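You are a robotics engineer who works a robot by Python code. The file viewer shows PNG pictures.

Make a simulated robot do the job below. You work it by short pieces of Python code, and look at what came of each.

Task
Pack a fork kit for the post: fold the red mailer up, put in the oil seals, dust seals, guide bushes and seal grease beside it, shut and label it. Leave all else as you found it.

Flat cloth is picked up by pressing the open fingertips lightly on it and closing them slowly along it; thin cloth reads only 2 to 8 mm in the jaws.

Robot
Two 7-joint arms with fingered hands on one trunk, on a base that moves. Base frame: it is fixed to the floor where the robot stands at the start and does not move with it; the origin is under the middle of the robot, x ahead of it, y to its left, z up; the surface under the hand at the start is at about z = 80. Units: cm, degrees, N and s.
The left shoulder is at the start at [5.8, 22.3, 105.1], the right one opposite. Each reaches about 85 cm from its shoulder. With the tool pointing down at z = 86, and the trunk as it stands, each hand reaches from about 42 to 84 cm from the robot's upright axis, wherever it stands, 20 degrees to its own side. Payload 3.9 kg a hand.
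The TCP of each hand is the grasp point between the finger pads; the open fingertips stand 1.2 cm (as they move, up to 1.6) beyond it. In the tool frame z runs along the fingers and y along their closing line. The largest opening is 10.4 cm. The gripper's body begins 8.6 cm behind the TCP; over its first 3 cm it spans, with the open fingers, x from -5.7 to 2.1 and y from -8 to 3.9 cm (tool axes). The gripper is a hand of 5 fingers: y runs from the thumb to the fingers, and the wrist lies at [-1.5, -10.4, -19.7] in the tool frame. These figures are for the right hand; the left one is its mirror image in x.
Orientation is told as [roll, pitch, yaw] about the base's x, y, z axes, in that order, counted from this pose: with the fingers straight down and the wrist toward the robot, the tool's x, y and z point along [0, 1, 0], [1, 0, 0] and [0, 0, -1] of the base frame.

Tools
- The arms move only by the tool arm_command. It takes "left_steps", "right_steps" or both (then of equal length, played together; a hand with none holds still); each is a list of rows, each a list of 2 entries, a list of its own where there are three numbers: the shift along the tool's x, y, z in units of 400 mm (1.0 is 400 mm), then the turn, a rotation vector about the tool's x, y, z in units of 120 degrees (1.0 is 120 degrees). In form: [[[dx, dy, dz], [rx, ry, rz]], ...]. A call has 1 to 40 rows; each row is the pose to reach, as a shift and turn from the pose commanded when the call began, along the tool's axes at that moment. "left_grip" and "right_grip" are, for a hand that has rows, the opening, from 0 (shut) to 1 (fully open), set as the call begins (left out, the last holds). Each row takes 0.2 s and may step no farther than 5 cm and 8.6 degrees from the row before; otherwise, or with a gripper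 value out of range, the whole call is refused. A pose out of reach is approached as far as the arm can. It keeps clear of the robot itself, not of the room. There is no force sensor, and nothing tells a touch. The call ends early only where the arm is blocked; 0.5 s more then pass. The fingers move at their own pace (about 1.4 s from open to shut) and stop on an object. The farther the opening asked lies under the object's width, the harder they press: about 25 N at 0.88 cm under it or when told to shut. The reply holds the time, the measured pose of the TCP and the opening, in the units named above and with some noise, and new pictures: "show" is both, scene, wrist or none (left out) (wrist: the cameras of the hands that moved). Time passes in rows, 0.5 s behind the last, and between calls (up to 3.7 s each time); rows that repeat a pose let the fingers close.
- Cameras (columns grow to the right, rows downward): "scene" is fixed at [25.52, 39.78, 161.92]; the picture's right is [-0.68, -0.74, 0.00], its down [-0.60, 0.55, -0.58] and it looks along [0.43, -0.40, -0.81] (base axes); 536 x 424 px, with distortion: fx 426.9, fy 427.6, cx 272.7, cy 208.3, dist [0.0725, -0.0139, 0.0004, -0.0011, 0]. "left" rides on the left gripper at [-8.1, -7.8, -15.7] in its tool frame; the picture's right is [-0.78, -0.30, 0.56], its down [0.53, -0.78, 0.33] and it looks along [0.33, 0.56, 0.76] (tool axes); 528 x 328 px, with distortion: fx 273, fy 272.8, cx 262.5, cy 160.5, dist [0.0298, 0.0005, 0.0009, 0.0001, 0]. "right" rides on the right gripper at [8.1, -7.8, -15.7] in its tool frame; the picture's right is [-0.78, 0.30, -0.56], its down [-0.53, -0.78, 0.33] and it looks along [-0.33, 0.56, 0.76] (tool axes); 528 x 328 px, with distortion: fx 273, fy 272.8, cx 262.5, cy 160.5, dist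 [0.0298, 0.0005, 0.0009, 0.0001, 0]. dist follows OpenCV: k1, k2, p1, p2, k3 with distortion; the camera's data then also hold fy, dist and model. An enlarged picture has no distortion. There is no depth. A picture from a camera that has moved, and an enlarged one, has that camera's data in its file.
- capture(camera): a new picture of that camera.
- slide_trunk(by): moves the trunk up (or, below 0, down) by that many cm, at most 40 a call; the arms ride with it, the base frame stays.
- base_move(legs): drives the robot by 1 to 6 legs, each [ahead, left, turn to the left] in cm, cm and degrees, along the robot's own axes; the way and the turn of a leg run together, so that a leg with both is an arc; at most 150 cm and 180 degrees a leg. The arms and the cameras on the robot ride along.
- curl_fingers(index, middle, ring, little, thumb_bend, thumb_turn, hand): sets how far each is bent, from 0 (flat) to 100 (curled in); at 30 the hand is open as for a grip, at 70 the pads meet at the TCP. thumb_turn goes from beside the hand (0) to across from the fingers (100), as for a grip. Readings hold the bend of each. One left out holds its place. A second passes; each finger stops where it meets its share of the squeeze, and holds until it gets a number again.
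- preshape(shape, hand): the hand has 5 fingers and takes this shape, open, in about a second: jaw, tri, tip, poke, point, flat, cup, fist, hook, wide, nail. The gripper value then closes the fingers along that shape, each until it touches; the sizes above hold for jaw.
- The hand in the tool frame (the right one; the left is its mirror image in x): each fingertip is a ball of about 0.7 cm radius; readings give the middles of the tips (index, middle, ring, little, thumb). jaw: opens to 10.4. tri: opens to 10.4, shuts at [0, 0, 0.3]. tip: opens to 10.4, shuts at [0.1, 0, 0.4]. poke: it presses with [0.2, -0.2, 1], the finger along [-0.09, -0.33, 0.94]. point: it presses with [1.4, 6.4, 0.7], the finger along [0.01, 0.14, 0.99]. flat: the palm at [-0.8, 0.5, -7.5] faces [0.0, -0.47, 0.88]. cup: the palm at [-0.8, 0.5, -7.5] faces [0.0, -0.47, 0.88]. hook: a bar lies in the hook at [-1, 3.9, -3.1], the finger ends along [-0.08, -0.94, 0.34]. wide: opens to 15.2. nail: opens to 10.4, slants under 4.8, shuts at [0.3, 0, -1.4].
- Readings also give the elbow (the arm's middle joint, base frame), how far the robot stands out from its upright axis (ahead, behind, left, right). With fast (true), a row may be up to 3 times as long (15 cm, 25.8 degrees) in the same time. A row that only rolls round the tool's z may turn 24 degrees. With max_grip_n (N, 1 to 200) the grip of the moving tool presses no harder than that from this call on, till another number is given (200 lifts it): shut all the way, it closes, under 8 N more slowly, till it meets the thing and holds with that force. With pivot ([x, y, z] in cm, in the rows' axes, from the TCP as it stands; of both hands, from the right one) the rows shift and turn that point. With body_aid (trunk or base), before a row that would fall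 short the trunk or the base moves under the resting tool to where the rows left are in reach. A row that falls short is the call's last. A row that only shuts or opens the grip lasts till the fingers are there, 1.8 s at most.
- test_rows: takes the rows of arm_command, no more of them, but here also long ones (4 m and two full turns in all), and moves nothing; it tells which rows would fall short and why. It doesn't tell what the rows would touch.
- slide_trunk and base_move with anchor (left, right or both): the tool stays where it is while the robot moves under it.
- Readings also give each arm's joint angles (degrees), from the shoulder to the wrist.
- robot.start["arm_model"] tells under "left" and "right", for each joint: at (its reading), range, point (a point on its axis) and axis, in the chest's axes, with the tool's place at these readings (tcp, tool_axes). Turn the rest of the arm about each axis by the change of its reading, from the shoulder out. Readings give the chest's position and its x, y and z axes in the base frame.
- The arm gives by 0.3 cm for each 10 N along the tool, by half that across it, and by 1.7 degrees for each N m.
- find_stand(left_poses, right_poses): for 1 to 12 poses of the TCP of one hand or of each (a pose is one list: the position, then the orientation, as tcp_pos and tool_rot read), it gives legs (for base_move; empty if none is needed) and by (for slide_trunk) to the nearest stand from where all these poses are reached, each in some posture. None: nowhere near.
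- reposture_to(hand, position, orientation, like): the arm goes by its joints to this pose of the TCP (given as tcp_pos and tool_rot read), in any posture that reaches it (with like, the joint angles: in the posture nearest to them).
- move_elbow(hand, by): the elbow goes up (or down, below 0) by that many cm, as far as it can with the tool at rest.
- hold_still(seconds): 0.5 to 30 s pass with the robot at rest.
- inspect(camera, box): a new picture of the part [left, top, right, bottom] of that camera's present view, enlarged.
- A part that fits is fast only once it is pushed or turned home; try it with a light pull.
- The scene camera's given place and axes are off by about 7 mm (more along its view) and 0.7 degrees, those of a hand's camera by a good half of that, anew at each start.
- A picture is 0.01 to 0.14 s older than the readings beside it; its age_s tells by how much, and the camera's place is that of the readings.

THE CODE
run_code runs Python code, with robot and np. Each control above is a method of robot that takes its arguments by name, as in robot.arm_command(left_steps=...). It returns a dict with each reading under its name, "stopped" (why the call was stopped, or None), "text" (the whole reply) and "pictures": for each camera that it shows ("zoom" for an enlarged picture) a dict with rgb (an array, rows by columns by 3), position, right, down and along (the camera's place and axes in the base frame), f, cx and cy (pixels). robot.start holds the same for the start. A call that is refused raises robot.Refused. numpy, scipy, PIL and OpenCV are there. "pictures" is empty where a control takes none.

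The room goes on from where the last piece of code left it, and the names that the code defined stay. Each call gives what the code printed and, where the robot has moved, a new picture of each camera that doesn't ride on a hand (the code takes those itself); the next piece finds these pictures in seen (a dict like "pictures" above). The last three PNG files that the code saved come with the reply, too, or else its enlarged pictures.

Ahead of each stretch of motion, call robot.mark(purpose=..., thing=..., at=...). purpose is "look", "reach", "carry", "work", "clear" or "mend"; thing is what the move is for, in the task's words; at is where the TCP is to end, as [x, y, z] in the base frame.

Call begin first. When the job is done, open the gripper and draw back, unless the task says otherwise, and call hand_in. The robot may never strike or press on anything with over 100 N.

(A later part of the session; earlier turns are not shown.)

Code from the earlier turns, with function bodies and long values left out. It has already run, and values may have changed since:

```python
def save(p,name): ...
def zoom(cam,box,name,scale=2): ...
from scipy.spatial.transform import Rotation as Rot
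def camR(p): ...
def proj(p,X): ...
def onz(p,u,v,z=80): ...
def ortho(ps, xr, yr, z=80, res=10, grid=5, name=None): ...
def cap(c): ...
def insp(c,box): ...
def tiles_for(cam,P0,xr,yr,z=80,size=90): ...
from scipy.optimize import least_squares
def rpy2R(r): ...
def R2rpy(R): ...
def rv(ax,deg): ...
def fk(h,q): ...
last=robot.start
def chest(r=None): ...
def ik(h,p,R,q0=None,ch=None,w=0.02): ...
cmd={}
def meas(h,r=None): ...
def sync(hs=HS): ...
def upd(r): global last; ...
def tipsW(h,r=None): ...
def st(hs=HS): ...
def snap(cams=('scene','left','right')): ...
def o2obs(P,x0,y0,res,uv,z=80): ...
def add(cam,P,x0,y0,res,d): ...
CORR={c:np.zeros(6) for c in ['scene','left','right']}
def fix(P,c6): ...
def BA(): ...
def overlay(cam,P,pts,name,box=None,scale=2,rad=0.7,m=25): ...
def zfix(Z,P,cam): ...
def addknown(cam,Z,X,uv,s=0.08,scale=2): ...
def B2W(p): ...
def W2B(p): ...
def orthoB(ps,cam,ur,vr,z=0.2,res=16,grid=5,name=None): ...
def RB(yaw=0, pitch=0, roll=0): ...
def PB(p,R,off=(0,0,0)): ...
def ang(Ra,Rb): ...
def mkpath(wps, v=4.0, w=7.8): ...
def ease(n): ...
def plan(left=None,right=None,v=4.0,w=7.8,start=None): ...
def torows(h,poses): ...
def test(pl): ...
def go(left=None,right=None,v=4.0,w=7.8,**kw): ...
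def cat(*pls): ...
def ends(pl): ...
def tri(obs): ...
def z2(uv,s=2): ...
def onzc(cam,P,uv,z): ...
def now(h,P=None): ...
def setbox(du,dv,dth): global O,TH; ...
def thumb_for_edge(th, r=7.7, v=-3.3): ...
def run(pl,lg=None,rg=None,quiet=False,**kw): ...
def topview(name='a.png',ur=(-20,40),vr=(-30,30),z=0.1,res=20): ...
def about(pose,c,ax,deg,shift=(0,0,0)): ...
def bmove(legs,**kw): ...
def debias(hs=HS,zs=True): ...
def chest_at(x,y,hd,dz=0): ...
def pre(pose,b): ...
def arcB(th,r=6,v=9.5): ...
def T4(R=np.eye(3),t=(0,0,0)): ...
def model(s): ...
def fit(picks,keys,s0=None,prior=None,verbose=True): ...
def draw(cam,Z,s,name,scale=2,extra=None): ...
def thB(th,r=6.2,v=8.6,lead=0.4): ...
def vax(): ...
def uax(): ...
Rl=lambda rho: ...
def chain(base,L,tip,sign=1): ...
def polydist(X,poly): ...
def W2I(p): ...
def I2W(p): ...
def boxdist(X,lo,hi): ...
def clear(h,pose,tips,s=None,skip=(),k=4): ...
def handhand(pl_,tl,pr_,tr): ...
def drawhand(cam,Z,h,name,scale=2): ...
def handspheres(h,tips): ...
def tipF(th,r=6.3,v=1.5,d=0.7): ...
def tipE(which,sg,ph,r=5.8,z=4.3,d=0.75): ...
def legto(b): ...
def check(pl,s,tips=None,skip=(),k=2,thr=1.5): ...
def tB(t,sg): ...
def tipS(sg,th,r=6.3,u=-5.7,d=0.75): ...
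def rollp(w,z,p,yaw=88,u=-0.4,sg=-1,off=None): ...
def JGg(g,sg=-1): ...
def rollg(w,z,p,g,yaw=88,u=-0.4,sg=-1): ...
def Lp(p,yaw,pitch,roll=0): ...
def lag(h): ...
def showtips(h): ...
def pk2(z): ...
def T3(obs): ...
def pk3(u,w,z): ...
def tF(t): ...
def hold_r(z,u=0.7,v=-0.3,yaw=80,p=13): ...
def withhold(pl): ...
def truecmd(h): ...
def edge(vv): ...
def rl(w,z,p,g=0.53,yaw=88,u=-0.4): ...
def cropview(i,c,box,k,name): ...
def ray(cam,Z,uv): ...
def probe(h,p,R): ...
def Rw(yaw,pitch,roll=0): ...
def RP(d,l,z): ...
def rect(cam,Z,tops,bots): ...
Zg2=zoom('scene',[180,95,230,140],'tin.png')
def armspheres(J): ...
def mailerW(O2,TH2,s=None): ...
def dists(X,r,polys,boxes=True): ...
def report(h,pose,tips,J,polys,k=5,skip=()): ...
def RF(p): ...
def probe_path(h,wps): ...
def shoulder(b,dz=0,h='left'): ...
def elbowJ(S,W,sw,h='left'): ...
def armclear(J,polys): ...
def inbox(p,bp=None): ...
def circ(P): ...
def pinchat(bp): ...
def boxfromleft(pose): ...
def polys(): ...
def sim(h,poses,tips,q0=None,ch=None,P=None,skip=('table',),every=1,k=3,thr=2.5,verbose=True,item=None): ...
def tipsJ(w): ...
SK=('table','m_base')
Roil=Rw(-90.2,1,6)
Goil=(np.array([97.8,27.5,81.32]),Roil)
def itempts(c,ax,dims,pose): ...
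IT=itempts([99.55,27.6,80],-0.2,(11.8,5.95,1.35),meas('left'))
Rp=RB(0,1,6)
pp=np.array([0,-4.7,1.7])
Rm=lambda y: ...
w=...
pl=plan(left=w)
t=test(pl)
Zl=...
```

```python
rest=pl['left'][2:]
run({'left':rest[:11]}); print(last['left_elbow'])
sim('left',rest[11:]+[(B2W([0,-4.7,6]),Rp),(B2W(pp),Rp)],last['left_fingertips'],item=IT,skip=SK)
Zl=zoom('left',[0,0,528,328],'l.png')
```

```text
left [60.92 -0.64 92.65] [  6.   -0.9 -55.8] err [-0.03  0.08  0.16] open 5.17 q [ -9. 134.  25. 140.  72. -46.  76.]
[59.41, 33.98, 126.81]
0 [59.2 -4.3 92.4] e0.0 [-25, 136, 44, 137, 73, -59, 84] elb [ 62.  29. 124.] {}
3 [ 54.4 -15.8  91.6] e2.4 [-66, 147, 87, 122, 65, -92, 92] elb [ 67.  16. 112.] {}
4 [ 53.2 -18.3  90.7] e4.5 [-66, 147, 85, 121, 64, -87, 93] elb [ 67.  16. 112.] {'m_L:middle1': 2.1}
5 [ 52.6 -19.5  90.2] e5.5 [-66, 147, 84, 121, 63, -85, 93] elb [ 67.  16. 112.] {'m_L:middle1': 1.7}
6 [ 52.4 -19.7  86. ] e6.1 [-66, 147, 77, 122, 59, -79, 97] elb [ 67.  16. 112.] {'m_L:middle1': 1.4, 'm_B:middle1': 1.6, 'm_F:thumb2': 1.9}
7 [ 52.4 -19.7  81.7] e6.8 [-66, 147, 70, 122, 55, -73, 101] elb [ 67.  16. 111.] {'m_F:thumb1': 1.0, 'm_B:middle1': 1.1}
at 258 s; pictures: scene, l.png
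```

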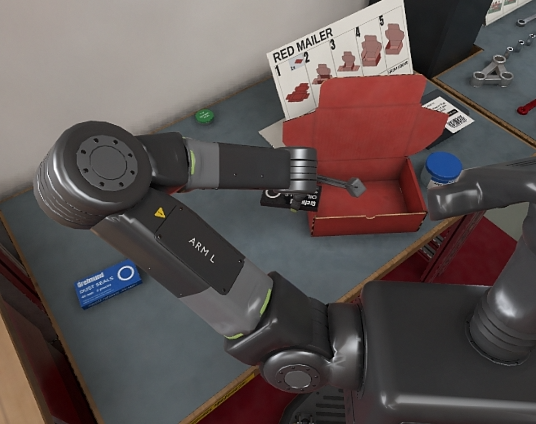

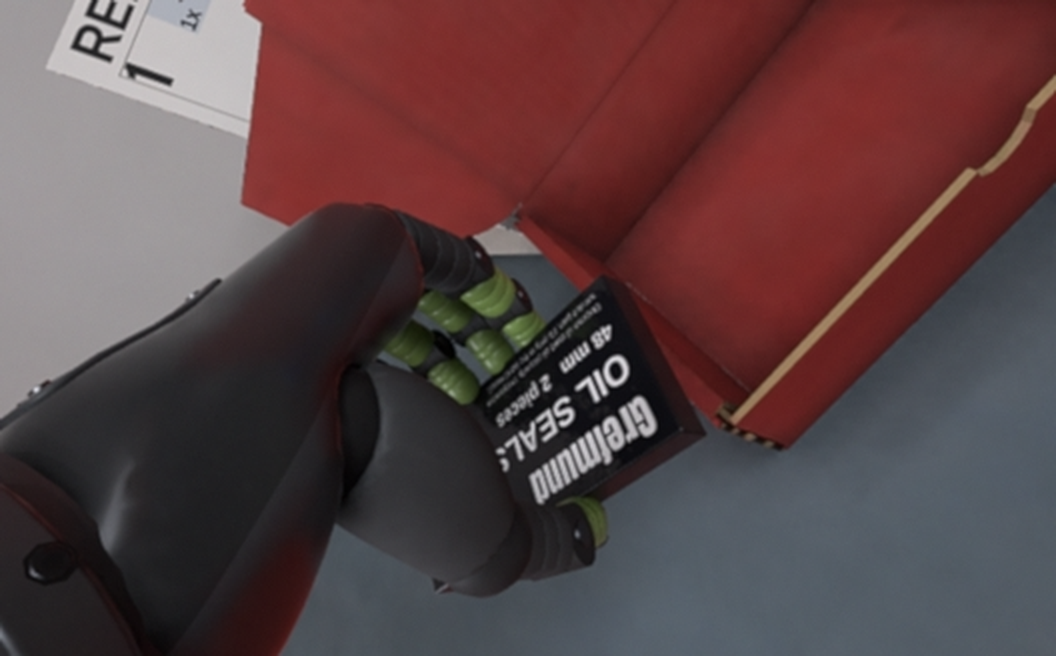

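```python
pl=plan(left=[(B2W([-1.5,2,12]),Rp),(B2W([0,-4.4,10]),Rp),(B2W([0,-4.7,6]),Rp),(B2W(pp),Rp)]); t=test(pl)
print(last['text'])
```

```text
left hand would fall short: row 5, 6, 7, 8, 9 (row 5: joint 1, 2 at its end (1 is at the shoulder); short by 4.3 cm and 1.0 degrees; another posture of the arm reaches the last pose; with body_aid the robot looks for a place from which the rows are in reach)
left fingertips at the last pose, as now bent (base frame): [[54.9, -22.2, 81.3], [55.9, -20.9, 81.5], [56.7, -19.3, 82.1], [57.5, -18.3, 83.4], [49.9, -17.4, 81.4]]
clock: 258.2
left_tcp_pos: [60.92, -0.64, 92.65]
left_tool_rot: [6.0, -0.9, -55.8]
left_opening: 5.17
left_shape: jaw
left_bend: [49.0, 49.0, 53.0, 54.0, 51.0, 100.0]
left_fingertips: [[-0.6, 3.42, 0.31], [1.04, 3.4, 0.39], [2.78, 2.99, 0.0], [4.3, 3.04, -1.14], [0.03, -3.53, 0.26]]
left_joint angles: [-9.3, 134.2, 24.6, 140.3, 72.5, -45.6, 76.1]
left_elbow: [59.41, 33.98, 126.81]
right_tcp_pos: [28.88, -32.19, 97.44]
right_tool_rot: [0.4, -15.4, 11.8]
right_opening: 0.0
right_shape: poke
right_bend: [71.0, 93.0, 95.0, 96.0, 100.0, 100.0]
right_fingertips: [[0.31, 0.05, 0.32], [-0.99, -0.38, -4.67], [-2.49, -0.67, -5.57], [-3.66, -0.77, -6.12], [0.61, -0.41, -4.14]]
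right_joint angles: [107.5, 85.5, -81.2, 125.7, 116.3, -52.8, -19.1]
right_elbow: [-15.02, -33.23, 106.3]
left joints allow a turn about the tool's z of: [200.0, -90.0]
trunk travel left (down, up): [-17.5, 21.6]
robot x, y, heading: [16.99, 12.89, -45.0]
stands out: [47.6, 42.4, 52.6, 61.6]
chest position: [17.85, 11.5, 105.91]
chest axes: [[0.6956, -0.6988, -0.1669], [0.7088, 0.7054, 0.0005], [0.1174, -0.1186, 0.986]]
at 258 s; pictures: scene
```

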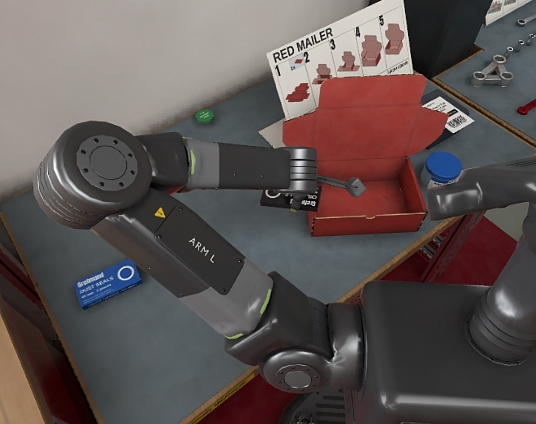

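```python
qa=np.array(last['left_joint angles']); cp,cR=chest()
def jpath(qa,qb,n=11):
    for t in np.linspace(0,1,n):
        q=qa+(qb-qa)*t; p,R,J=fk('left',q); p=cp+cR@p; R=cR@R; J=J@cR.T+cp
        X=IT@R.T+p; di=min(d.min() for d in dists(X,np.zeros(len(X)),polys()).values())
        print('  %.1f'%t,W2B(p).round(1),np.round(R2rpy(R)),J[3].round(0),report('left',(p,R),last['left_fingertips'],J,polys(),2),'item %.1f'%di)
for tgt,q0 in [(cmd['left'],[77,58,-42,140,67,-103,47]),((B2W([-4,12,13]),Rm(-55)),[90,50,-55,135,67,-100,60]),((B2W([-3,6,13]),Rm(-48)),[105,40,-75,130,67,-103,80])]:
    qb,e,J=ik('left',*tgt,np.array(q0,float)); print(qb.round(0),e); jpath(qa,qb)
```

```text
[  74.   58.  -43.  140.   63. -102.   53.] 0.008063333899436373
  0.0 [-5.6 15.4 12.2] [  6.  -1. -56.] [ 59.  34. 127.] {'m_sl:index3': 3.5, 'm_il:index3': 3.8} item 2.7
  0.1 [-4.5 20.2 13.9] [  6.  -4. -48.] [ 58.  39. 124.] {'m_wl:middle1': 7.1, 'm_sl:index3': 8.3} item 5.7
  0.2 [-4.4 24.  14.7] [  5.  -6. -42.] [ 58.  43. 121.] {'m_wl:index1': 8.9, 'm_sl:index3': 12.3} item 9.2
  0.3 [-4.7 26.6 14.6] [  3.  -7. -37.] [ 58.  45. 117.] {'m_wl:index1': 11.0, 'table:thumb3': 13.1} item 10.9
  0.4 [-5.  27.8 13.8] [  1.  -6. -34.] [ 59.  47. 113.] {'m_wl:index1': 12.3, 'table:thumb3': 12.4} item 11.5
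  0.5 [-5.3 27.7 12.8] [ -1.  -5. -34.] [ 60.  47. 109.] {'table:thumb3': 11.5, 'm_wl:index1': 12.4} item 10.3
  0.6 [-5.3 26.4 11.9] [ -2.  -3. -35.] [ 61.  46. 105.] {'table:thumb3': 10.6, 'm_wl:index1': 11.4} item 9.3
  0.7 [-5.2 24.2 11.2] [ -2.  -2. -38.] [ 63.  44. 102.] {'m_wl:index1': 9.7, 'table:thumb3': 10.1} item 7.9
  0.8 [-5.2 21.5 11.1] [ -1.  -1. -43.] [64. 40. 99.] {'m_wl:middle1': 8.1, 'm_sl:index3': 8.2} item 5.1
  0.9 [-5.2 18.4 11.6] [  1.  -1. -49.] [66. 36. 98.] {'m_sl:index3': 5.3, 'm_eFl:index3': 5.9} item 2.8
  1.0 [-5.3 15.4 12.5] [  6.  -1. -56.] [68. 32. 98.] {'m_sl:index3': 3.8, 'm_il:index3': 4.0} item 2.9
[  87.   54.  -58.  136.   63. -100.   60.] 0.004294448708481522
  0.0 [-5.6 15.4 12.2] [  6.  -1. -56.] [ 59.  34. 127.] {'m_sl:index3': 3.5, 'm_il:index3': 3.8} item 2.7
  0.1 [-4.3 20.7 14.1] [  6.  -5. -47.] [ 58.  39. 124.] {'m_wl:middle1': 7.1, 'm_sl:index3': 9.0} item 6.3
  0.2 [-4.  24.8 14.8] [  3.  -7. -39.] [ 58.  43. 121.] {'m_wl:index1': 9.4, 'm_sl:index3': 13.2} item 9.8
  0.3 [-4.2 27.3 14.5] [ -0.  -7. -33.] [ 58.  46. 116.] {'m_wl:index1': 11.6, 'table:thumb3': 13.0} item 10.7
  0.4 [-4.4 28.1 13.4] [ -3.  -6. -30.] [ 59.  47. 112.] {'table:thumb3': 12.0, 'm_wl:index2': 12.5} item 10.6
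  0.5 [-4.4 27.3 12.2] [ -6.  -4. -30.] [ 60.  47. 107.] {'table:thumb3': 10.9, 'm_wl:index2': 11.9} item 9.1
  0.6 [-4.2 25.2 11.2] [ -8.  -2. -32.] [ 62.  45. 104.] {'table:thumb3': 10.0, 'm_wl:index1': 10.1} item 8.0
  0.7 [-3.9 22.1 10.8] [ -8.  -1. -36.] [ 64.  42. 101.] {'m_wl:index1': 7.6, 'm_sl:index3': 9.1} item 5.8
  0.8 [-3.8 18.6 11. ] [ -5.  -0. -42.] [ 66.  38. 100.] {'m_sl:index3': 5.6, 'm_wl:middle1': 5.8} item 3.0
  0.9 [-3.8 15.1 11.7] [ -1.  -0. -48.] [ 68.  33. 100.] {'m_sl:index3': 3.2, 'm_il:index3': 3.5} item 2.6
  1.0 [-4. 12. 13.] [  6.  -1. -55.] [ 69.  28. 102.] {'m_sl:thumb3': 3.9, 'm_il:index3': 3.9} item 3.4
[ 103.   42.  -77.  130.   63. -101.   78.] 8.556468962125382e-05
  0.0 [-5.6 15.4 12.2] [  6.  -1. -56.] [ 59.  34. 127.] {'m_sl:index3': 3.5, 'm_il:index3': 3.8} item 2.7
  0.1 [-4.  21.4 14.3] [  3.  -5. -43.] [ 58.  40. 124.] {'m_wl:middle1': 7.3, 'm_sl:index3': 9.8} item 7.0
  0.2 [-3.6 25.7 14.7] [ -2.  -6. -33.] [ 58.  44. 119.] {'m_wl:index2': 10.1, 'table:thumb3': 13.2} item 9.3
  0.3 [-3.6 27.8 13.7] [ -8.  -5. -26.] [ 58.  47. 114.] {'m_wl:index2': 12.1, 'table:thumb3': 12.4} item 10.3
  0.4 [-3.5 27.5 12.1] [-13.  -2. -22.] [ 59.  47. 109.] {'table:ring3': 10.9, 'm_wl:index2': 12.2} item 8.3
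  0.5 [-3.  25.2 10.6] [-16.   1. -23.] [ 61.  46. 104.] {'table:ring3': 9.1, 'm_wl:index2': 10.3} item 6.4
  0.6 [-2.6 21.3  9.8] [-18.   4. -26.] [ 64.  42. 101.] {'m_wl:index1': 7.1, 'm_sl:thumb3': 7.7} item 4.8
  0.7 [-2.3 16.7  9.7] [-17.   5. -31.] [ 66.  37. 100.] {'m_sl:thumb3': 3.7, 'm_eFl:thumb3': 4.0} item 1.8
  0.8 [-2.4 12.3 10.3] [-12.   4. -37.] [ 68.  32. 100.] {'m_sl:index3': 1.1, 'm_il:index3': 1.1} item 1.2
  0.9 [-2.7  8.6 11.4] [ -5.   2. -43.] [ 69.  26. 103.] {'m_il:ring3': 2.2, 'm_sl:ring3': 2.4} item 1.0
  1.0 [-3.  6. 13.] [  6.  -1. -48.] [ 69.  21. 107.] {'m_F:thumb3': 4.1, 'm_L:middle1': 4.9} item 3.5
at 258 s; pictures: none, as the robot has not moved
```

```python
tgt=(B2W([-4,11,14]),Rm(-54))
qb,e,J=ik('left',*tgt,np.array([90,50,-55,135,67,-100,60.])); print(qb.round(0),e)
robot.mark(purpose='mend',thing='oil seals',at=[float(x) for x in tgt[0]])
r=upd(robot.reposture_to(hand='left',position=[float(x) for x in tgt[0]],orientation=[float(x) for x in R2rpy(tgt[1])],like=[float(x) for x in qb]))
cmd['left']=tgt; st(['left']); print(last['left_elbow'],truecmd('left'),last['left_fingertips'])
Zl=zoom('left',[0,0,528,328],'l.png')
```

```text
[  89.   51.  -58.  135.   64. -103.   62.] 0.003204508633856247
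Traceback (most recent call last):
  File "code199", line 4, in <module>
    r=upd(robot.reposture_to(hand='left',position=[float(x) for x in tgt[0]],orientation=[float(x) for x in R2rpy(tgt[1])],like=[float(x) for x in qb]))
          ~~~~~~~~~~~~~~~~~~^^^^^^^^^^^^^^^^^^^^^^^^^^^^^^^^^^^^^^^^^^^^^^^^^^^^^^^^^^^^^^^^^^^^^^^^^^^^^^^^^^^^^^^^^^^^^^^^^^^^^^^^^^^^^^^^^^^^^^^^^^^
Refused: it found no way there; nothing moved
at 258 s; pictures: scene
```

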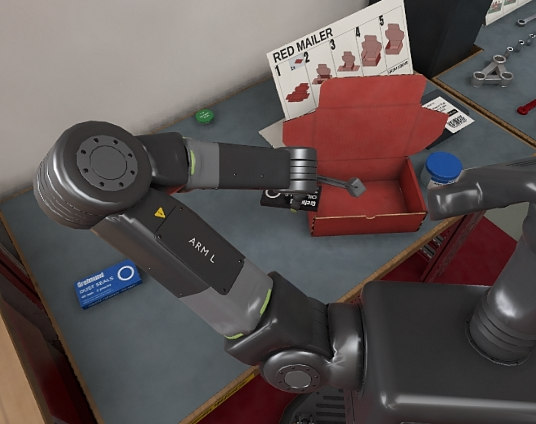

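```python
def simq(h,poses,q0=None,ch=None):
    q=np.array(last[h+'_joint angles'] if q0 is None else q0,float); out=[]
    for po in poses:
        q,e,J=ik(h,*po,q,ch); out.append((q,e,J))
    return out
fin=[(B2W([-4,12,12]),Rm(-55)),(B2W([-1.5,2,12]),Rp),(B2W([0,-4.4,10]),Rp),(B2W(pp),Rp)]
for nm,w in {'a':[(B2W([-5,26,13]),Rm(-35))],'b':[(B2W([-5,28,10]),Rm(-35))],'c':[(B2W([-3,26,6]),Rm(-40))],'d':[(B2W([-5,24,12]),Rm(-20))],'e':[(B2W([-5,30,12]),Rm(-50))],'f':[(B2W([-5,22,14]),Rm(-100))],'g':[(B2W([-5,27,14]),Rm(-35)),(B2W([-5,27,9]),Rm(-35))]}.items():
    pl=plan(left=w+fin); o=simq('left',pl['left']); print(nm,len(o),'maxerr %.1f'%max(x[1] for x in o),[x[0][:3].round(0).astype(int).tolist() for x in o[::3]])
```

```text
a 15 maxerr 6.8 [[-4, 130, 19], [6, 125, 7], [-19, 135, 35], [-66, 147, 88], [-66, 147, 78]]
b 17 maxerr 6.8 [[-6, 130, 19], [8, 121, -1], [-5, 131, 16], [-43, 137, 64], [-66, 147, 86], [-66, 147, 73]]
c 17 maxerr 6.8 [[-9, 130, 20], [-9, 120, 8], [-12, 131, 20], [-46, 137, 67], [-66, 147, 86], [-66, 147, 72]]
d 16 maxerr 6.8 [[-7, 132, 22], [-4, 131, 16], [-7, 134, 21], [-40, 136, 60], [-66, 147, 84], [-66, 147, 70]]
e 18 maxerr 6.8 [[-4, 129, 18], [22, 121, -14], [9, 124, 0], [-24, 136, 41], [-66, 147, 88], [-66, 147, 78]]
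f 18 maxerr 6.8 [[-6, 130, 21], [6, 109, 13], [4, 106, 15], [-12, 127, 27], [-55, 144, 77], [-66, 147, 79]]
g 17 maxerr 6.8 [[-4, 130, 20], [10, 124, 4], [-4, 126, 13], [-36, 136, 56], [-66, 147, 86], [-66, 147, 73]]
at 258 s; pictures: none, as the robot has not moved
```

```python
done=False
for tgt,q0 in [((B2W([-6,17,15]),Rm(-60)),[75,60,-40,138,70,-95,40]),((B2W([-6,22,14]),Rm(-65)),[65,70,-35,138,80,-85,25]),((B2W([-5,26,13]),Rm(-70)),[60,78,-30,135,85,-75,15])]:
    qb,e,J=ik('left',*tgt,np.array(q0,float)); print(qb.round(0),e,J[3])
    try:
        robot.mark(purpose='mend',thing='oil seals',at=[float(x) for x in tgt[0]])
        r=upd(robot.reposture_to(hand='left',position=[float(x) for x in tgt[0]],orientation=[float(x) for x in R2rpy(tgt[1])],like=[float(x) for x in qb]))
        done=True; break
    except robot.Refused as ex: print('refused',ex)
if done:
    cmd['left']=tgt; st(['left']); print(last['left_elbow'],truecmd('left'),last['left_fingertips'])
    Zl=zoom('left',[0,0,528,328],'l.png')
```

```text
[ 76.  63. -39. 139.  71. -99.  47.] 0.007424610021236573 [ 67.33  33.84 100.1 ]
refused it found no way there; nothing moved
[ 65.  79. -31. 137.  78. -83.  32.] 0.005859645757622936 [ 63.77  42.17 102.33]
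refused it found no way there; nothing moved
[ 59.  91. -32. 132.  85. -67.  17.] 0.0005744893849685815 [ 60.39  46.69 106.1 ]
left [67.9   7.3  92.99] [  6.1  -1.1 -70.2] err [ 0.08 -0.02 -0.01] open 5.14 q [ 55.  92. -31. 133.  84. -65.  18.]
[60.4, 46.83, 107.13] [67.81  7.28 92.97] [[-0.6, 3.42, 0.31], [1.15, 3.33, 0.34], [2.75, 2.91, -0.01], [4.3, 3.04, -1.14], [-0.06, -3.55, 0.31]]
at 261 s; pictures: scene, l.png
```

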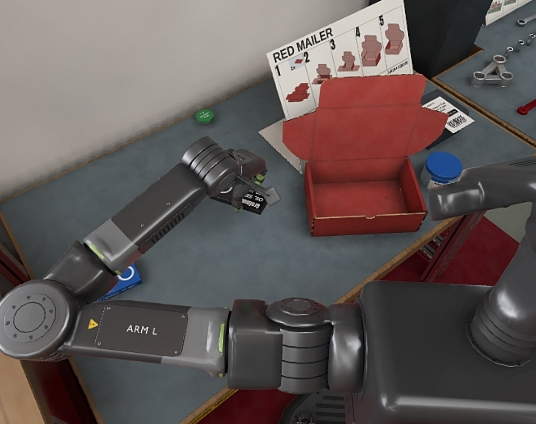

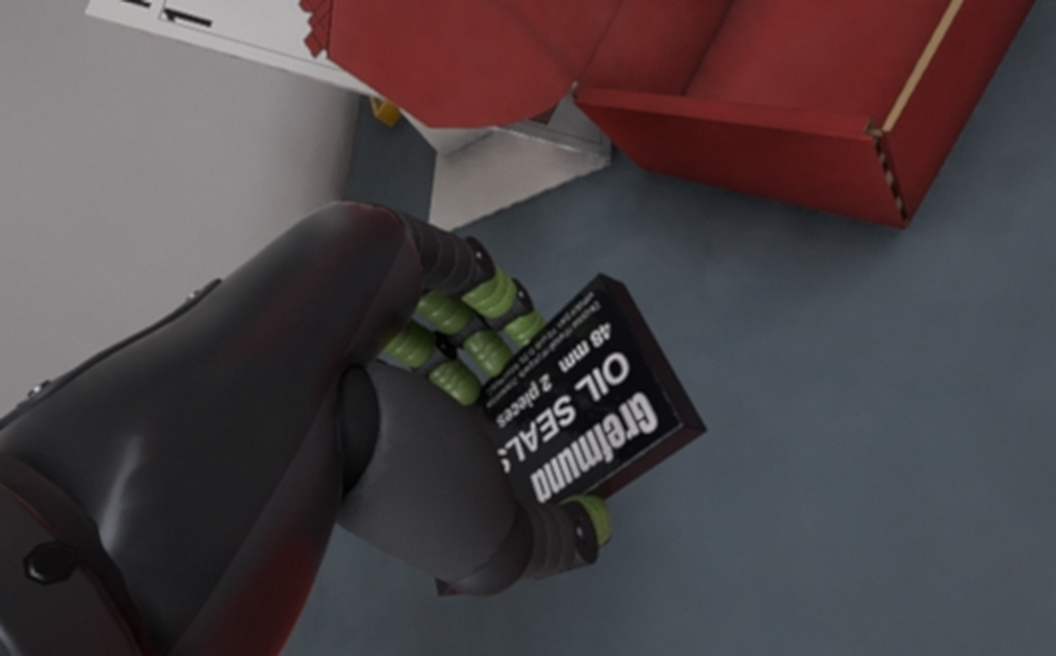

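```python
for nm,w in {'a':[(B2W([-5,16,12.5]),Rm(-62)),(B2W([-2.5,6,12]),Rm(-48))],'b':[(B2W([-4,17,12]),Rm(-70)),(B2W([-2.5,7,12]),Rm(-55))],'c':[(B2W([-4,17,12]),Rm(-55)),(B2W([-2,6,12]),Rm(-42))]}.items():
    pl=plan(left=w+[(B2W([-0.3,-3,10.5]),Rp),(B2W([0,-4.7,6]),Rp),(B2W(pp),Rp)]); o=simq('left',pl['left']); print(nm,len(o),'maxerr %.1f'%max(x[1] for x in o),[x[0].round(0).astype(int).tolist() for x in o[::2]])
# item pose in the hand
def itemfit(Z,cam,pose,pk,dims,x0):
    def f(x):
        R=Rot.from_rotvec(np.radians(x[3:])).as_matrix(); r=[]
        for c,uv in pk:
            X=x[:3]+R@(np.array(c)*np.array(dims)/2); r+=list(proj(fix(Z,CORR[cam]),pose[0]+pose[1]@X)[0]-z2(uv))
        return np.r_[r,(x-x0)*[1,3,1,.2,.05,.3]]
    s=least_squares(f,x0); print(s.x,np.abs(s.fun).max()); return s.x
ITc=IT.mean(0); print(ITc)
x=itemfit(Zl,'left',meas('left'),[((-1,1,-1),(602,275)),((-1,1,1),(623,281)),((-1,-1,-1),(683,430)),((-1,-1,1),(706,430)),((1,-1,-1),(438,595))],(11.8,5.95,1.35),np.r_[ITc,0,-6,0])
```

```text
a 11 maxerr 0.0 [[57, 86, -30, 134, 80, -72, 24], [69, 63, -39, 139, 66, -94, 44], [89, 45, -64, 133, 57, -103, 67], [102, 28, -82, 119, 58, -103, 86], [99, 19, -90, 112, 53, -101, 93], [95, 19, -93, 111, 48, -98, 95]]
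b 11 maxerr 0.0 [[57, 86, -31, 133, 81, -71, 21], [67, 65, -38, 135, 68, -88, 34], [81, 45, -56, 132, 56, -103, 58], [100, 28, -80, 120, 57, -103, 83], [99, 19, -89, 112, 53, -101, 93], [95, 19, -93, 111, 48, -98, 95]]
c 11 maxerr 0.0 [[57, 85, -31, 134, 78, -73, 26], [70, 60, -41, 137, 60, -99, 50], [95, 45, -72, 131, 58, -103, 76], [104, 27, -84, 119, 59, -103, 89], [99, 19, -90, 112, 53, -100, 93], [95, 19, -94, 111, 48, -98, 95]]
[ 1.43 -0.01  0.89]
[  1.55   0.19   1.29   0.84 -11.86  -1.55] 1.3653984997123985
at 261 s; pictures: none, as the robot has not moved
```

```python
Rp=RB(0,1,11); pp=np.array([0,-4.6,1.72]); Rm=lambda y,r=9:Rw(y,1,r)
w=[(B2W([-5,16,12.5]),Rm(-62)),(B2W([-2.5,6,12]),Rm(-48,10)),(B2W([-0.3,-3,10.5]),Rp),(B2W([0,-4.6,6]),Rp)]
pa=plan(left=w); pb=plan(left=[(B2W(pp),Rp)],v=2.0,start=ends(pa)); pl=cat(pa,pb)
IT2=np.array([x[:3]+Rot.from_rotvec(np.radians(x[3:])).as_matrix()@(np.array([i*5.9,j*2.97,k*0.675])) for i in (-1,-.5,0,.5,1) for j in (-1,0,1) for k in (-1,1)])
sim('left',pl['left'],last['left_fingertips'],item=IT2,skip=SK); t=test(pl)
print(W2B(IT2@Rp.T+B2W(pp))[[0,1,4,5,24,25,28,29]])
if 'every row' in t['text']:
    robot.mark(purpose='carry',thing='oil seals',at=[float(x) for x in B2W(pp)])
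    run(pl); print(last['left_elbow']); showtips('left')
    Zl=zoom('left',[0,0,528,328],'l.png'); Zb=zoom('scene',[255,95,455,315],'b.png')
```

```text
0 [66.5  6.  92.9] e0.0 [57, 86, -30, 135, 79, -72, 24] elb [ 62.  45. 105.] {}
4 [58.2 -7.5 92.2] e0.0 [94, 44, -71, 133, 58, -104, 69] elb [ 69.  22. 104.] {}
7 [ 53.2 -18.4  90.3] e0.0 [108, 19, -91, 111, 61, -103, 91] elb [ 64.   8. 110.] {'m_L:middle1': 2.0}
8 [ 52.7 -19.4  87.7] e0.0 [105, 17, -93, 110, 58, -102, 93] elb [ 64.   7. 109.] {'m_L:middle1': 1.5, 'm_B:middle2': 2.3, 'm_F:thumb2': 2.4}
9 [ 52.5 -19.6  86. ] e0.0 [104, 16, -95, 109, 57, -101, 94] elb [ 64.   7. 108.] {'m_L:middle1': 1.4, 'm_B:middle1': 1.6, 'm_F:thumb2': 1.9}
10 [ 52.5 -19.6  84.6] e0.0 [102, 16, -96, 109, 55, -100, 94] elb [ 64.   7. 107.] {'m_B:middle1': 1.2, 'm_L:middle1': 1.2, 'm_F:thumb2': 1.6}
11 [ 52.5 -19.6  83.1] e0.0 [101, 16, -97, 109, 53, -99, 95] elb [ 64.   7. 106.] {'m_F:thumb1': 1.1, 'm_B:middle1': 1.2, 'm_L:middle1': 1.7}
12 [ 52.5 -19.6  81.7] e0.0 [100, 16, -99, 109, 52, -98, 96] elb [ 64.   7. 106.] {'m_F:thumb1': 1.0, 'm_B:middle1': 1.1}
every row is in reach
left fingertips at the last pose, as now bent (base frame): [[54.8, -22.2, 81.3], [55.9, -20.8, 81.6], [56.4, -19.4, 82.3], [57.3, -18.4, 83.8], [49.8, -17.5, 81.3]]
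[[-2.6  -8.8   1.5 ]
 [-2.6  -8.82  0.16]
 [ 3.33 -8.63  1.54]
 [ 3.34 -8.65  0.19]
 [-2.93  3.    1.32]
 [-2.93  2.98 -0.03]
 [ 3.    3.16  1.35]
 [ 3.01  3.14  0.  ]]
left [ 52.56 -19.77  81.69] [ 11.3  -1.1 -39.2] err [ 0.05 -0.13 -0.03] open 5.2 q [100.  16. -98. 109.  52. -99.  96.]
[64.02, 6.68, 105.01]
[[3.54, -5.21, 1.33], [3.6, -3.55, 1.54], [3.03, -1.99, 2.29], [3.14, -0.69, 3.71], [-3.34, -4.59, 1.32]] open 5.2
at 264 s; pictures: scene, l.png, b.png
```

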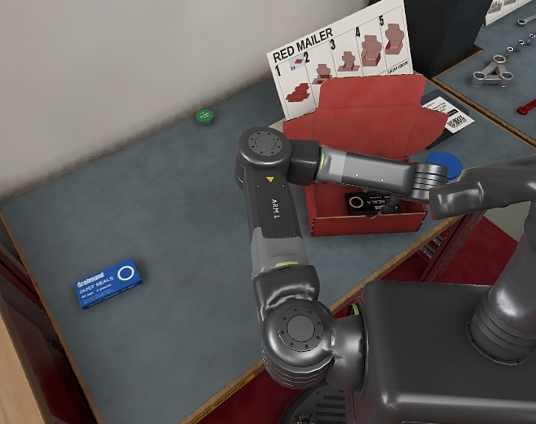

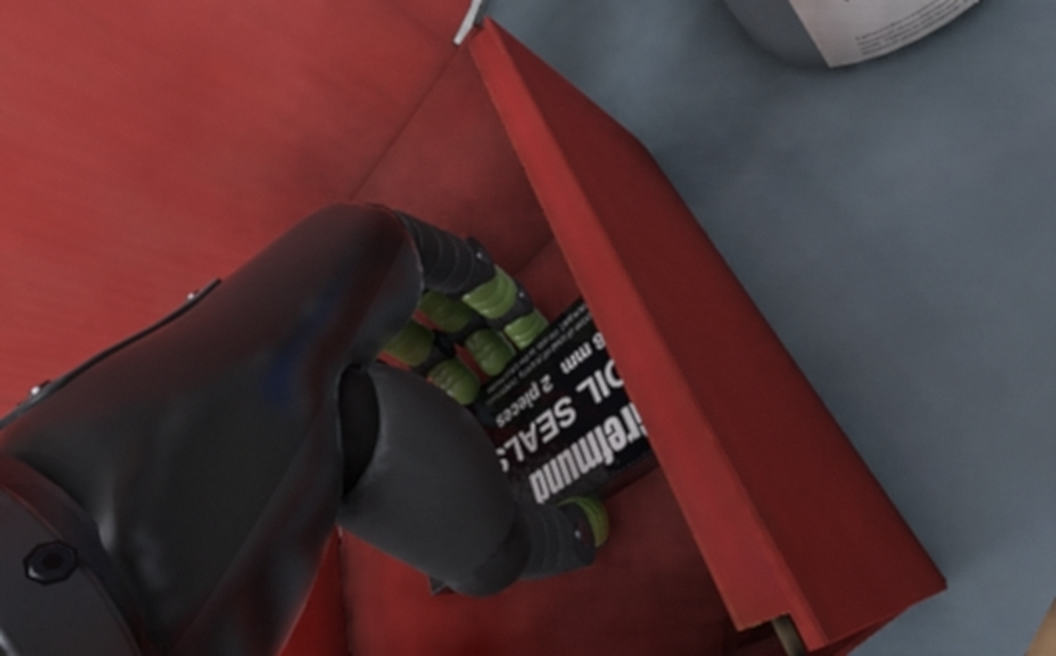

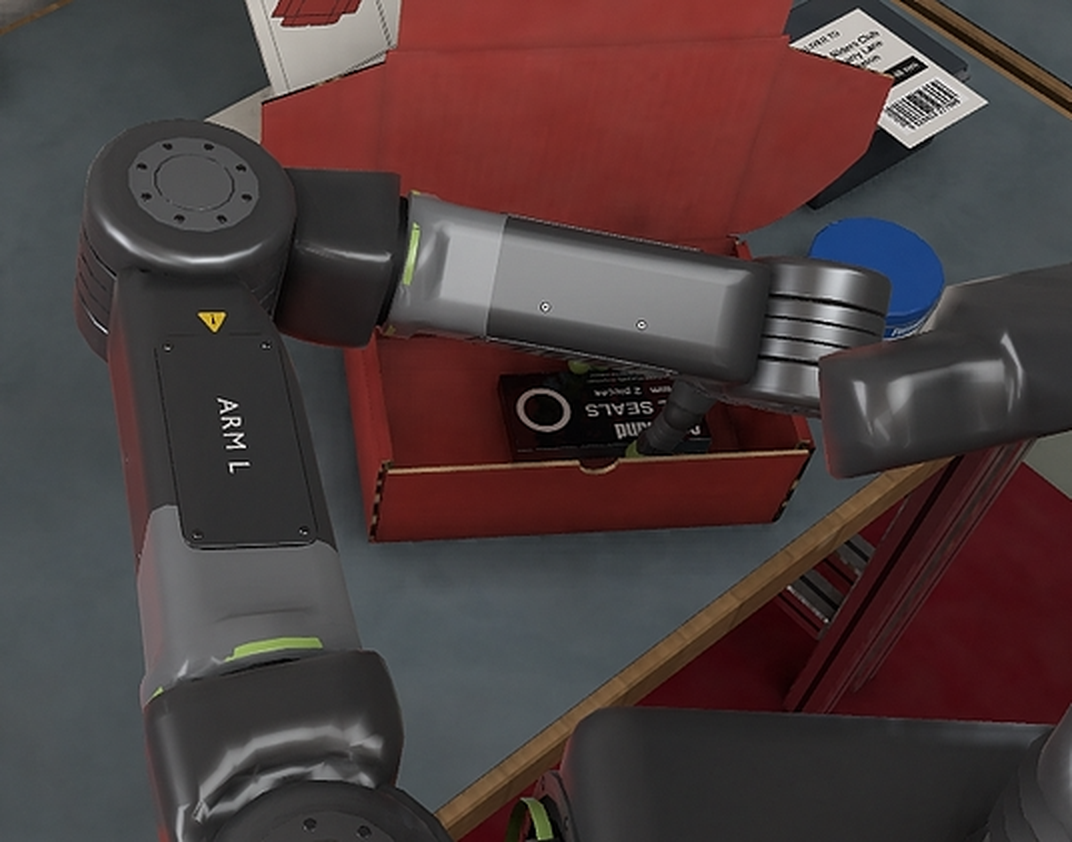

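```python
cD=np.array([77.1,37.74,80]); aD=np.array([np.cos(np.radians(76.6)),np.sin(np.radians(76.6)),0])
Rd=Rw(-13.4,0,0); Gd=(cD-0.5*aD+[0,0,1.25],Rd); Rp0=RB(0,0,0); ppd=np.array([0.1,-3.4,2.9])
def route(mid,zt=11):
    out=[(B2W([0,-4.6,7]),Rp),(B2W([-1,-1,zt]),RB(0,0,7)),(B2W([-3.5,13,zt]),RB(3,0,3))]+mid+[(Gd[0]+[-.3,-.8,4],Rd)]
    back=[(Gd[0]+[-.3,-.8,3],Rd)]+mid[::-1]+[(B2W([-3.5,15,zt+0.7]),RB(3,0,0)),(B2W([-1,1,zt+0.5]),Rp0),(B2W([0.1,-3.4,7.5]),Rp0),(B2W(ppd),Rp0)]
    return out,back
for nm,mid in {'a':[(np.array([72,20,89.]),Rw(-25,0,0))],'b':[(np.array([75,18,88.]),Rw(-28,0,0))],'c':[(np.array([73,20,91.]),Rw(-20,0,0))]}.items():
    out,back=route(mid); p1=plan(left=out); p1b=plan(left=[Gd],v=2,start=ends(p1)); p2=plan(left=back,start={'left':Gd})
    o=simq('left',p1['left']+p1b['left']+p2['left']); n1=len(p1['left'])+len(p1b['left'])
    print(nm,n1,len(o),'maxerr %.1f'%max(x[1] for x in o),'min elbow z %.0f'%min(x[2][3][2] for x in o),'max q4 %.0f'%max(x[0][3] for x in o)); print([x[0][:3].round(0).astype(int).tolist() for x in o[::3]], o[n1-1][2][3])
```

```text
a 21 40 maxerr 0.0 min elbow z 102 max q4 141
[[102, 16, -96], [108, 31, -87], [107, 59, -85], [107, 88, -85], [107, 112, -87], [106, 127, -91], [107, 130, -96], [107, 130, -97], [107, 123, -89], [108, 104, -87], [109, 79, -86], [109, 53, -87], [108, 30, -89], [100, 25, -95]] [ 41.09  56.51 102.14]
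b 21 40 maxerr 0.0 min elbow z 103 max q4 138
[[102, 16, -96], [108, 31, -87], [107, 60, -85], [105, 87, -86], [104, 108, -89], [104, 125, -91], [104, 130, -95], [104, 130, -96], [104, 120, -90], [105, 100, -88], [108, 79, -86], [109, 53, -86], [108, 30, -88], [100, 25, -95]] [ 41.18  56.57 103.08]
c 21 39 maxerr 0.0 min elbow z 101 max q4 140
[[102, 16, -96], [108, 31, -87], [107, 59, -85], [108, 87, -84], [109, 109, -84], [109, 126, -90], [109, 130, -96], [109, 130, -98], [109, 120, -87], [109, 99, -85], [109, 74, -85], [109, 46, -87], [104, 26, -91]] [ 41.02  56.44 101.34]
at 264 s; pictures: none, as the robot has not moved
```

```python
mid=[(np.array([75,18,88.]),Rw(-28,0,0))]
out,back=route(mid); p1=plan(left=out); p1={'left':[cmd['left']]+p1['left']}
sim('left',p1['left'],tipsJ(7.2),skip=SK,thr=1.5); t=test(p1)
if 'every row' in t['text']:
    robot.mark(purpose='reach',thing='dust seals',at=[float(x) for x in Gd[0]])
    run(p1,lg=0.69); print(last['left_elbow'],last['left_fingertips'])
    Zb=zoom('scene',[255,95,455,315],'b.png'); Zl=zoom('left',[0,0,528,328],'l.png')
```

```text
0 [ 52.5 -19.6  81.7] e0.0 [100, 16, -98, 110, 52, -99, 96] elb [ 64.   7. 105.] {'m_B:middle1': 1.0, 'm_F:thumb1': 1.3}
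1 [ 52.5 -19.6  83.8] e0.0 [102, 16, -96, 110, 54, -100, 95] elb [ 64.   7. 106.] {'m_B:middle1': 1.1, 'm_L:middle1': 1.2}
2 [ 52.5 -19.6  87.2] e0.0 [105, 17, -93, 110, 58, -102, 93] elb [ 64.   7. 108.] {'m_L:middle1': 1.3}
4 [ 55.3 -13.6  91. ] e0.0 [108, 31, -87, 122, 63, -102, 92] elb [ 67.  15. 109.] {}
8 [64.5  1.4 90.7] e0.0 [107, 70, -85, 138, 64, -91, 77] elb [ 67.  36. 107.] {}
12 [74.3 15.5 88.4] e0.0 [104, 101, -88, 131, 66, -71, 50] elb [ 56.  50. 105.] {}
16 [76.6 31.8 86. ] e0.0 [104, 125, -91, 124, 71, -61, 32] elb [ 44.  56. 104.] {}
18 [76.7 36.5 85.2] e0.0 [104, 130, -92, 121, 73, -59, 27] elb [ 41.  57. 104.] {}
every row is in reach
left fingertips at the last pose, as now bent (base frame): [[79.8, 35.1, 84.8], [80.2, 36.7, 84.8], [80.1, 38.4, 85.2], [80.6, 39.9, 86.4], [73.3, 37.3, 84.9]]
left [76.86 36.37 85.05] [ -0.1   0.  -13.4] err [ 0.18 -0.08 -0.2 ] open 7.33 q [103. 130. -92. 121.  72. -57.  28.]
[41.85, 56.83, 104.01] [[-0.57, 4.27, 0.34], [1.18, 4.28, 0.3], [2.69, 4.45, -0.04], [4.21, 4.45, -1.31], [0.06, -4.43, 0.33]]
at 270 s; pictures: scene, b.png, l.png
```

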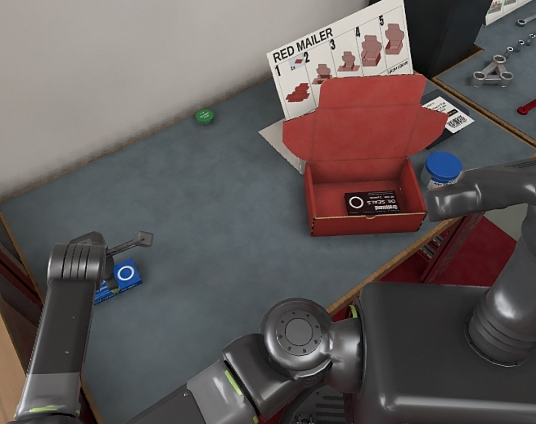

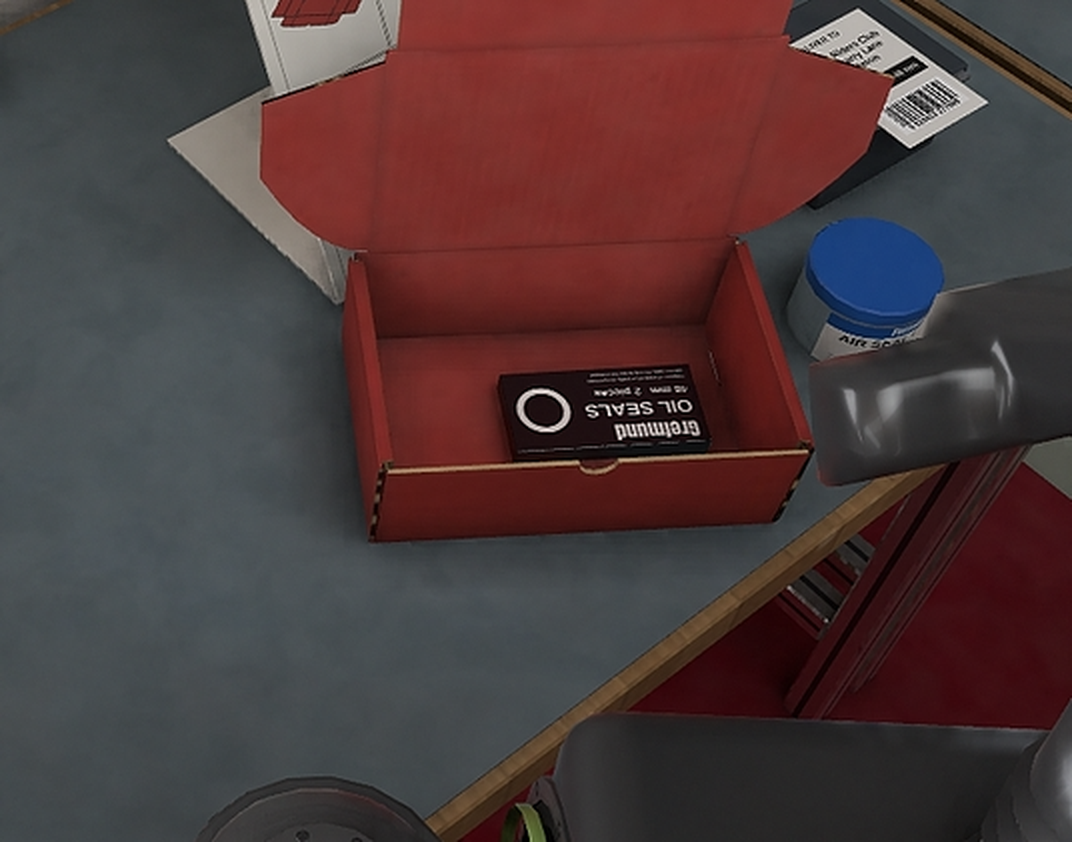

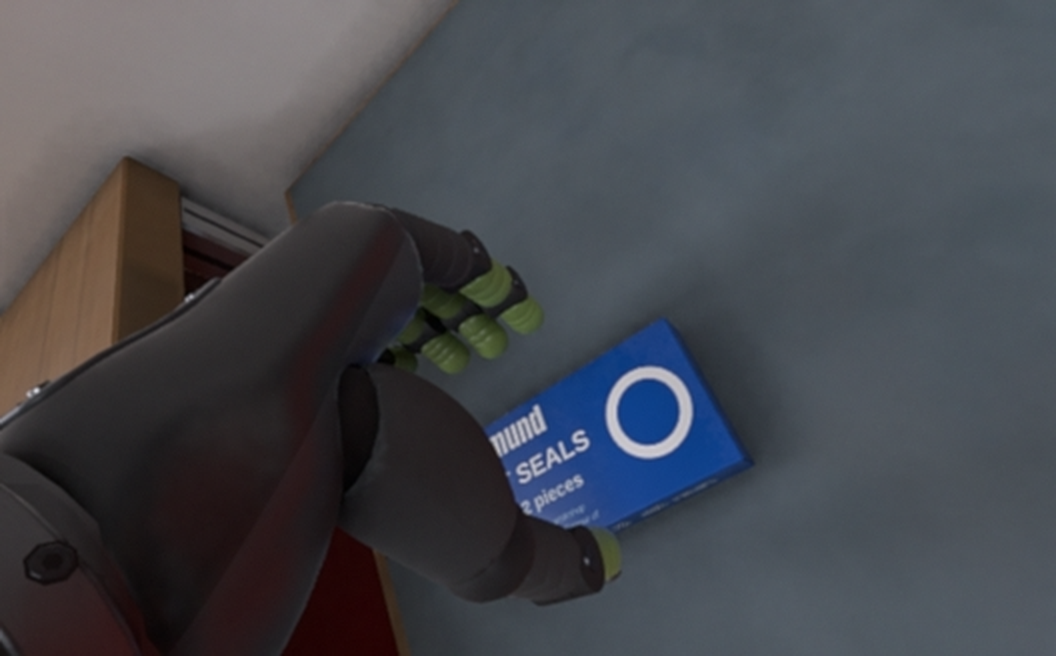

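```python
nD=np.array([aD[1],-aD[0],0])
for u in [(665,319),(743,459),(487,427),(610,526)]:
    X=onzc('left',Zl,z2(u),81.55); print(X,((X-cD)@aD).round(2),((X-cD)@nD).round(2))
print([W2B(onzc('scene',Zb,z2(u),81.6)).round(2) for u in [(500,375),(690,365),(513,452),(711,440)]])
print(meas('left')[0],now('left')[0],truecmd('left'),cmd['left'][0])
```

```text
[78.41 31.35 81.55] -5.91 2.75
[72.8  32.7  81.55] -5.9 -3.02
[80.55 39.96 81.55] 2.95 2.84
[73.95 37.71 81.55] -0.76 -3.06
[array([3.04, 3.01, 1.6 ]), array([ 3.13, -9.01,  1.6 ]), array([-2.83,  3.17,  1.6 ]), array([-2.66, -8.96,  1.6 ])]
[76.86 36.37 85.05] [76.85 36.45 84.94] [76.68 36.45 85.16] [76.68 36.45 85.25]
at 270 s; pictures: scene
```

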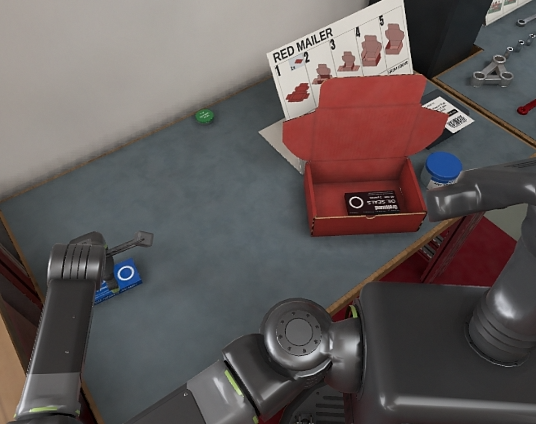

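```python
Gd=(cD-0.5*aD-0.25*nD+[0,0,1.5],Rd)
run(plan(left=[(Gd[0]+[0,-0.1,1.5],Rd),Gd],v=2.0))
r=run({'left':[cmd['left']]},lg=0.0,max_grip_n=15)
print(last['left_fingertips'],tipsW('left'))
Zl=zoom('left',[0,0,528,328],'l.png')
```

```text
left [76.89 37.3  81.35] [ -0.2  -0.1 -13.4] err [ 0.15 -0.01 -0.15] open 7.33 q [ 104.  130. -101.  120.   68.  -52.   28.]
left [76.81 37.24 81.46] [ -0.1   0.  -13.4] err [ 0.07 -0.07 -0.04] open 5.79 q [ 104.  130. -100.  120.   67.  -52.   28.]
[[-0.57, 3.41, 0.45], [1.11, 3.52, 0.36], [2.77, 3.31, 0.02], [4.25, 2.72, -1.18], [0.0, -4.01, 0.36]] [[79.99 35.89 81.01]
 [80.49 37.5  81.1 ]
 [80.67 39.17 81.44]
 [80.44 40.75 82.63]
 [72.91 38.17 81.1 ]]
at 272 s; pictures: scene, l.png
```

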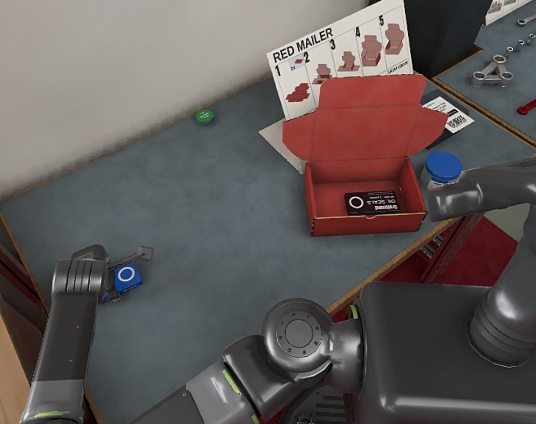

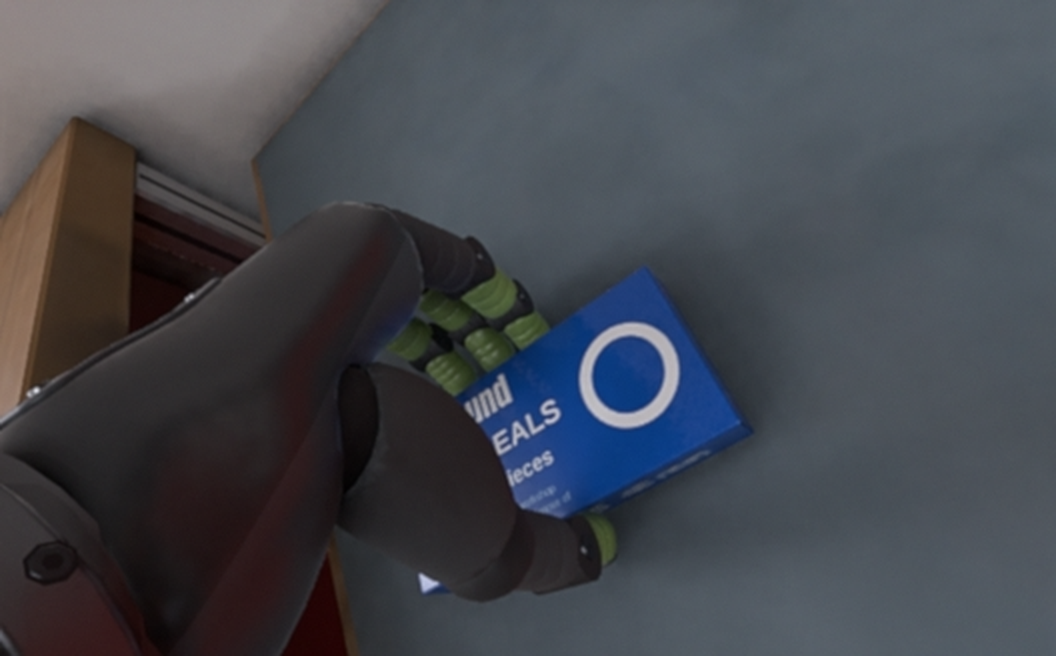

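```python
x=itemfit(Zl,'left',meas('left'),[((-1,1,-1),(646,266)),((-1,-1,-1),(742,424)),((-1,-1,1),(752,432)),((1,-1,-1),(421,594))],(11.9,5.85,1.55),np.r_[0.5,-0.2,0.65,0,0,0])
def boxpts(x,d): return np.array([x[:3]+Rot.from_rotvec(np.radians(x[3:])).as_matrix()@(np.array([i,j,k])*np.array(d)/2) for i in (-1,-.5,0,.5,1) for j in (-1,0,1) for k in (-1,1)])
IT=boxpts(x,(11.9,5.85,1.55))
back=[(Gd[0]+[-.3,-.8,3],Rd)]+mid+[(B2W([-3.5,15,11.7]),RB(3,0,0)),(B2W([-1,1,11.3]),Rp0),(B2W([0.1,-3.2,9]),Rp0)]
pl=plan(left=back); sim('left',pl['left'],last['left_fingertips'],item=IT,skip=SK,thr=1.5); t=test(pl)
if 'every row' in t['text']:
    robot.mark(purpose='carry',thing='dust seals',at=[float(x) for x in B2W(ppd)])
    run(pl); print(last['left_elbow'],last['left_fingertips'])
    Zl=zoom('left',[0,0,528,328],'l.png')
```

```text
[ 0.71 -0.14  0.74 -2.77  1.87 -0.98] 0.5542291389621173
0 [76.6 36.9 83.5] e0.0 [104, 130, -96, 121, 70, -56, 28] elb [ 41.  57. 104.] {}
4 [75.5 23.1 87.3] e0.0 [104, 113, -89, 129, 68, -66, 41] elb [ 50.  54. 104.] {}
8 [70.3  8.5 90.2] e0.0 [106, 87, -86, 135, 65, -79, 62] elb [ 62.  45. 106.] {}
12 [60.6 -4.7 91.7] e0.0 [108, 55, -86, 134, 65, -93, 86] elb [ 69.  29. 109.] {}
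16 [ 53.9 -17.5  89.9] e0.0 [106, 27, -89, 117, 60, -94, 94] elb [ 67.  13. 109.] {}
17 [ 53.5 -18.6  89. ] e0.0 [105, 25, -90, 115, 59, -94, 95] elb [ 66.  12. 108.] {'m_L:middle1': 1.4}
every row is in reach
left fingertips at the last pose, as now bent (base frame): [[55.7, -21.2, 88.6], [56.9, -20.0, 88.6], [57.8, -18.5, 89.0], [58.3, -17.0, 90.2], [50.4, -16.1, 88.7]]
left [ 53.47 -18.57  88.86] [ -0.2   0.2 -38.9] err [ 0.01  0.05 -0.14] open 5.08 q [105.  26. -89. 117.  59. -95.  95.]
[66.89, 12.01, 107.76] [[-0.63, 3.2, 0.38], [1.16, 3.37, 0.36], [2.75, 3.19, 0.0], [4.19, 2.85, -1.19], [0.01, -3.62, 0.26]]
at 277 s; pictures: scene, l.png
```

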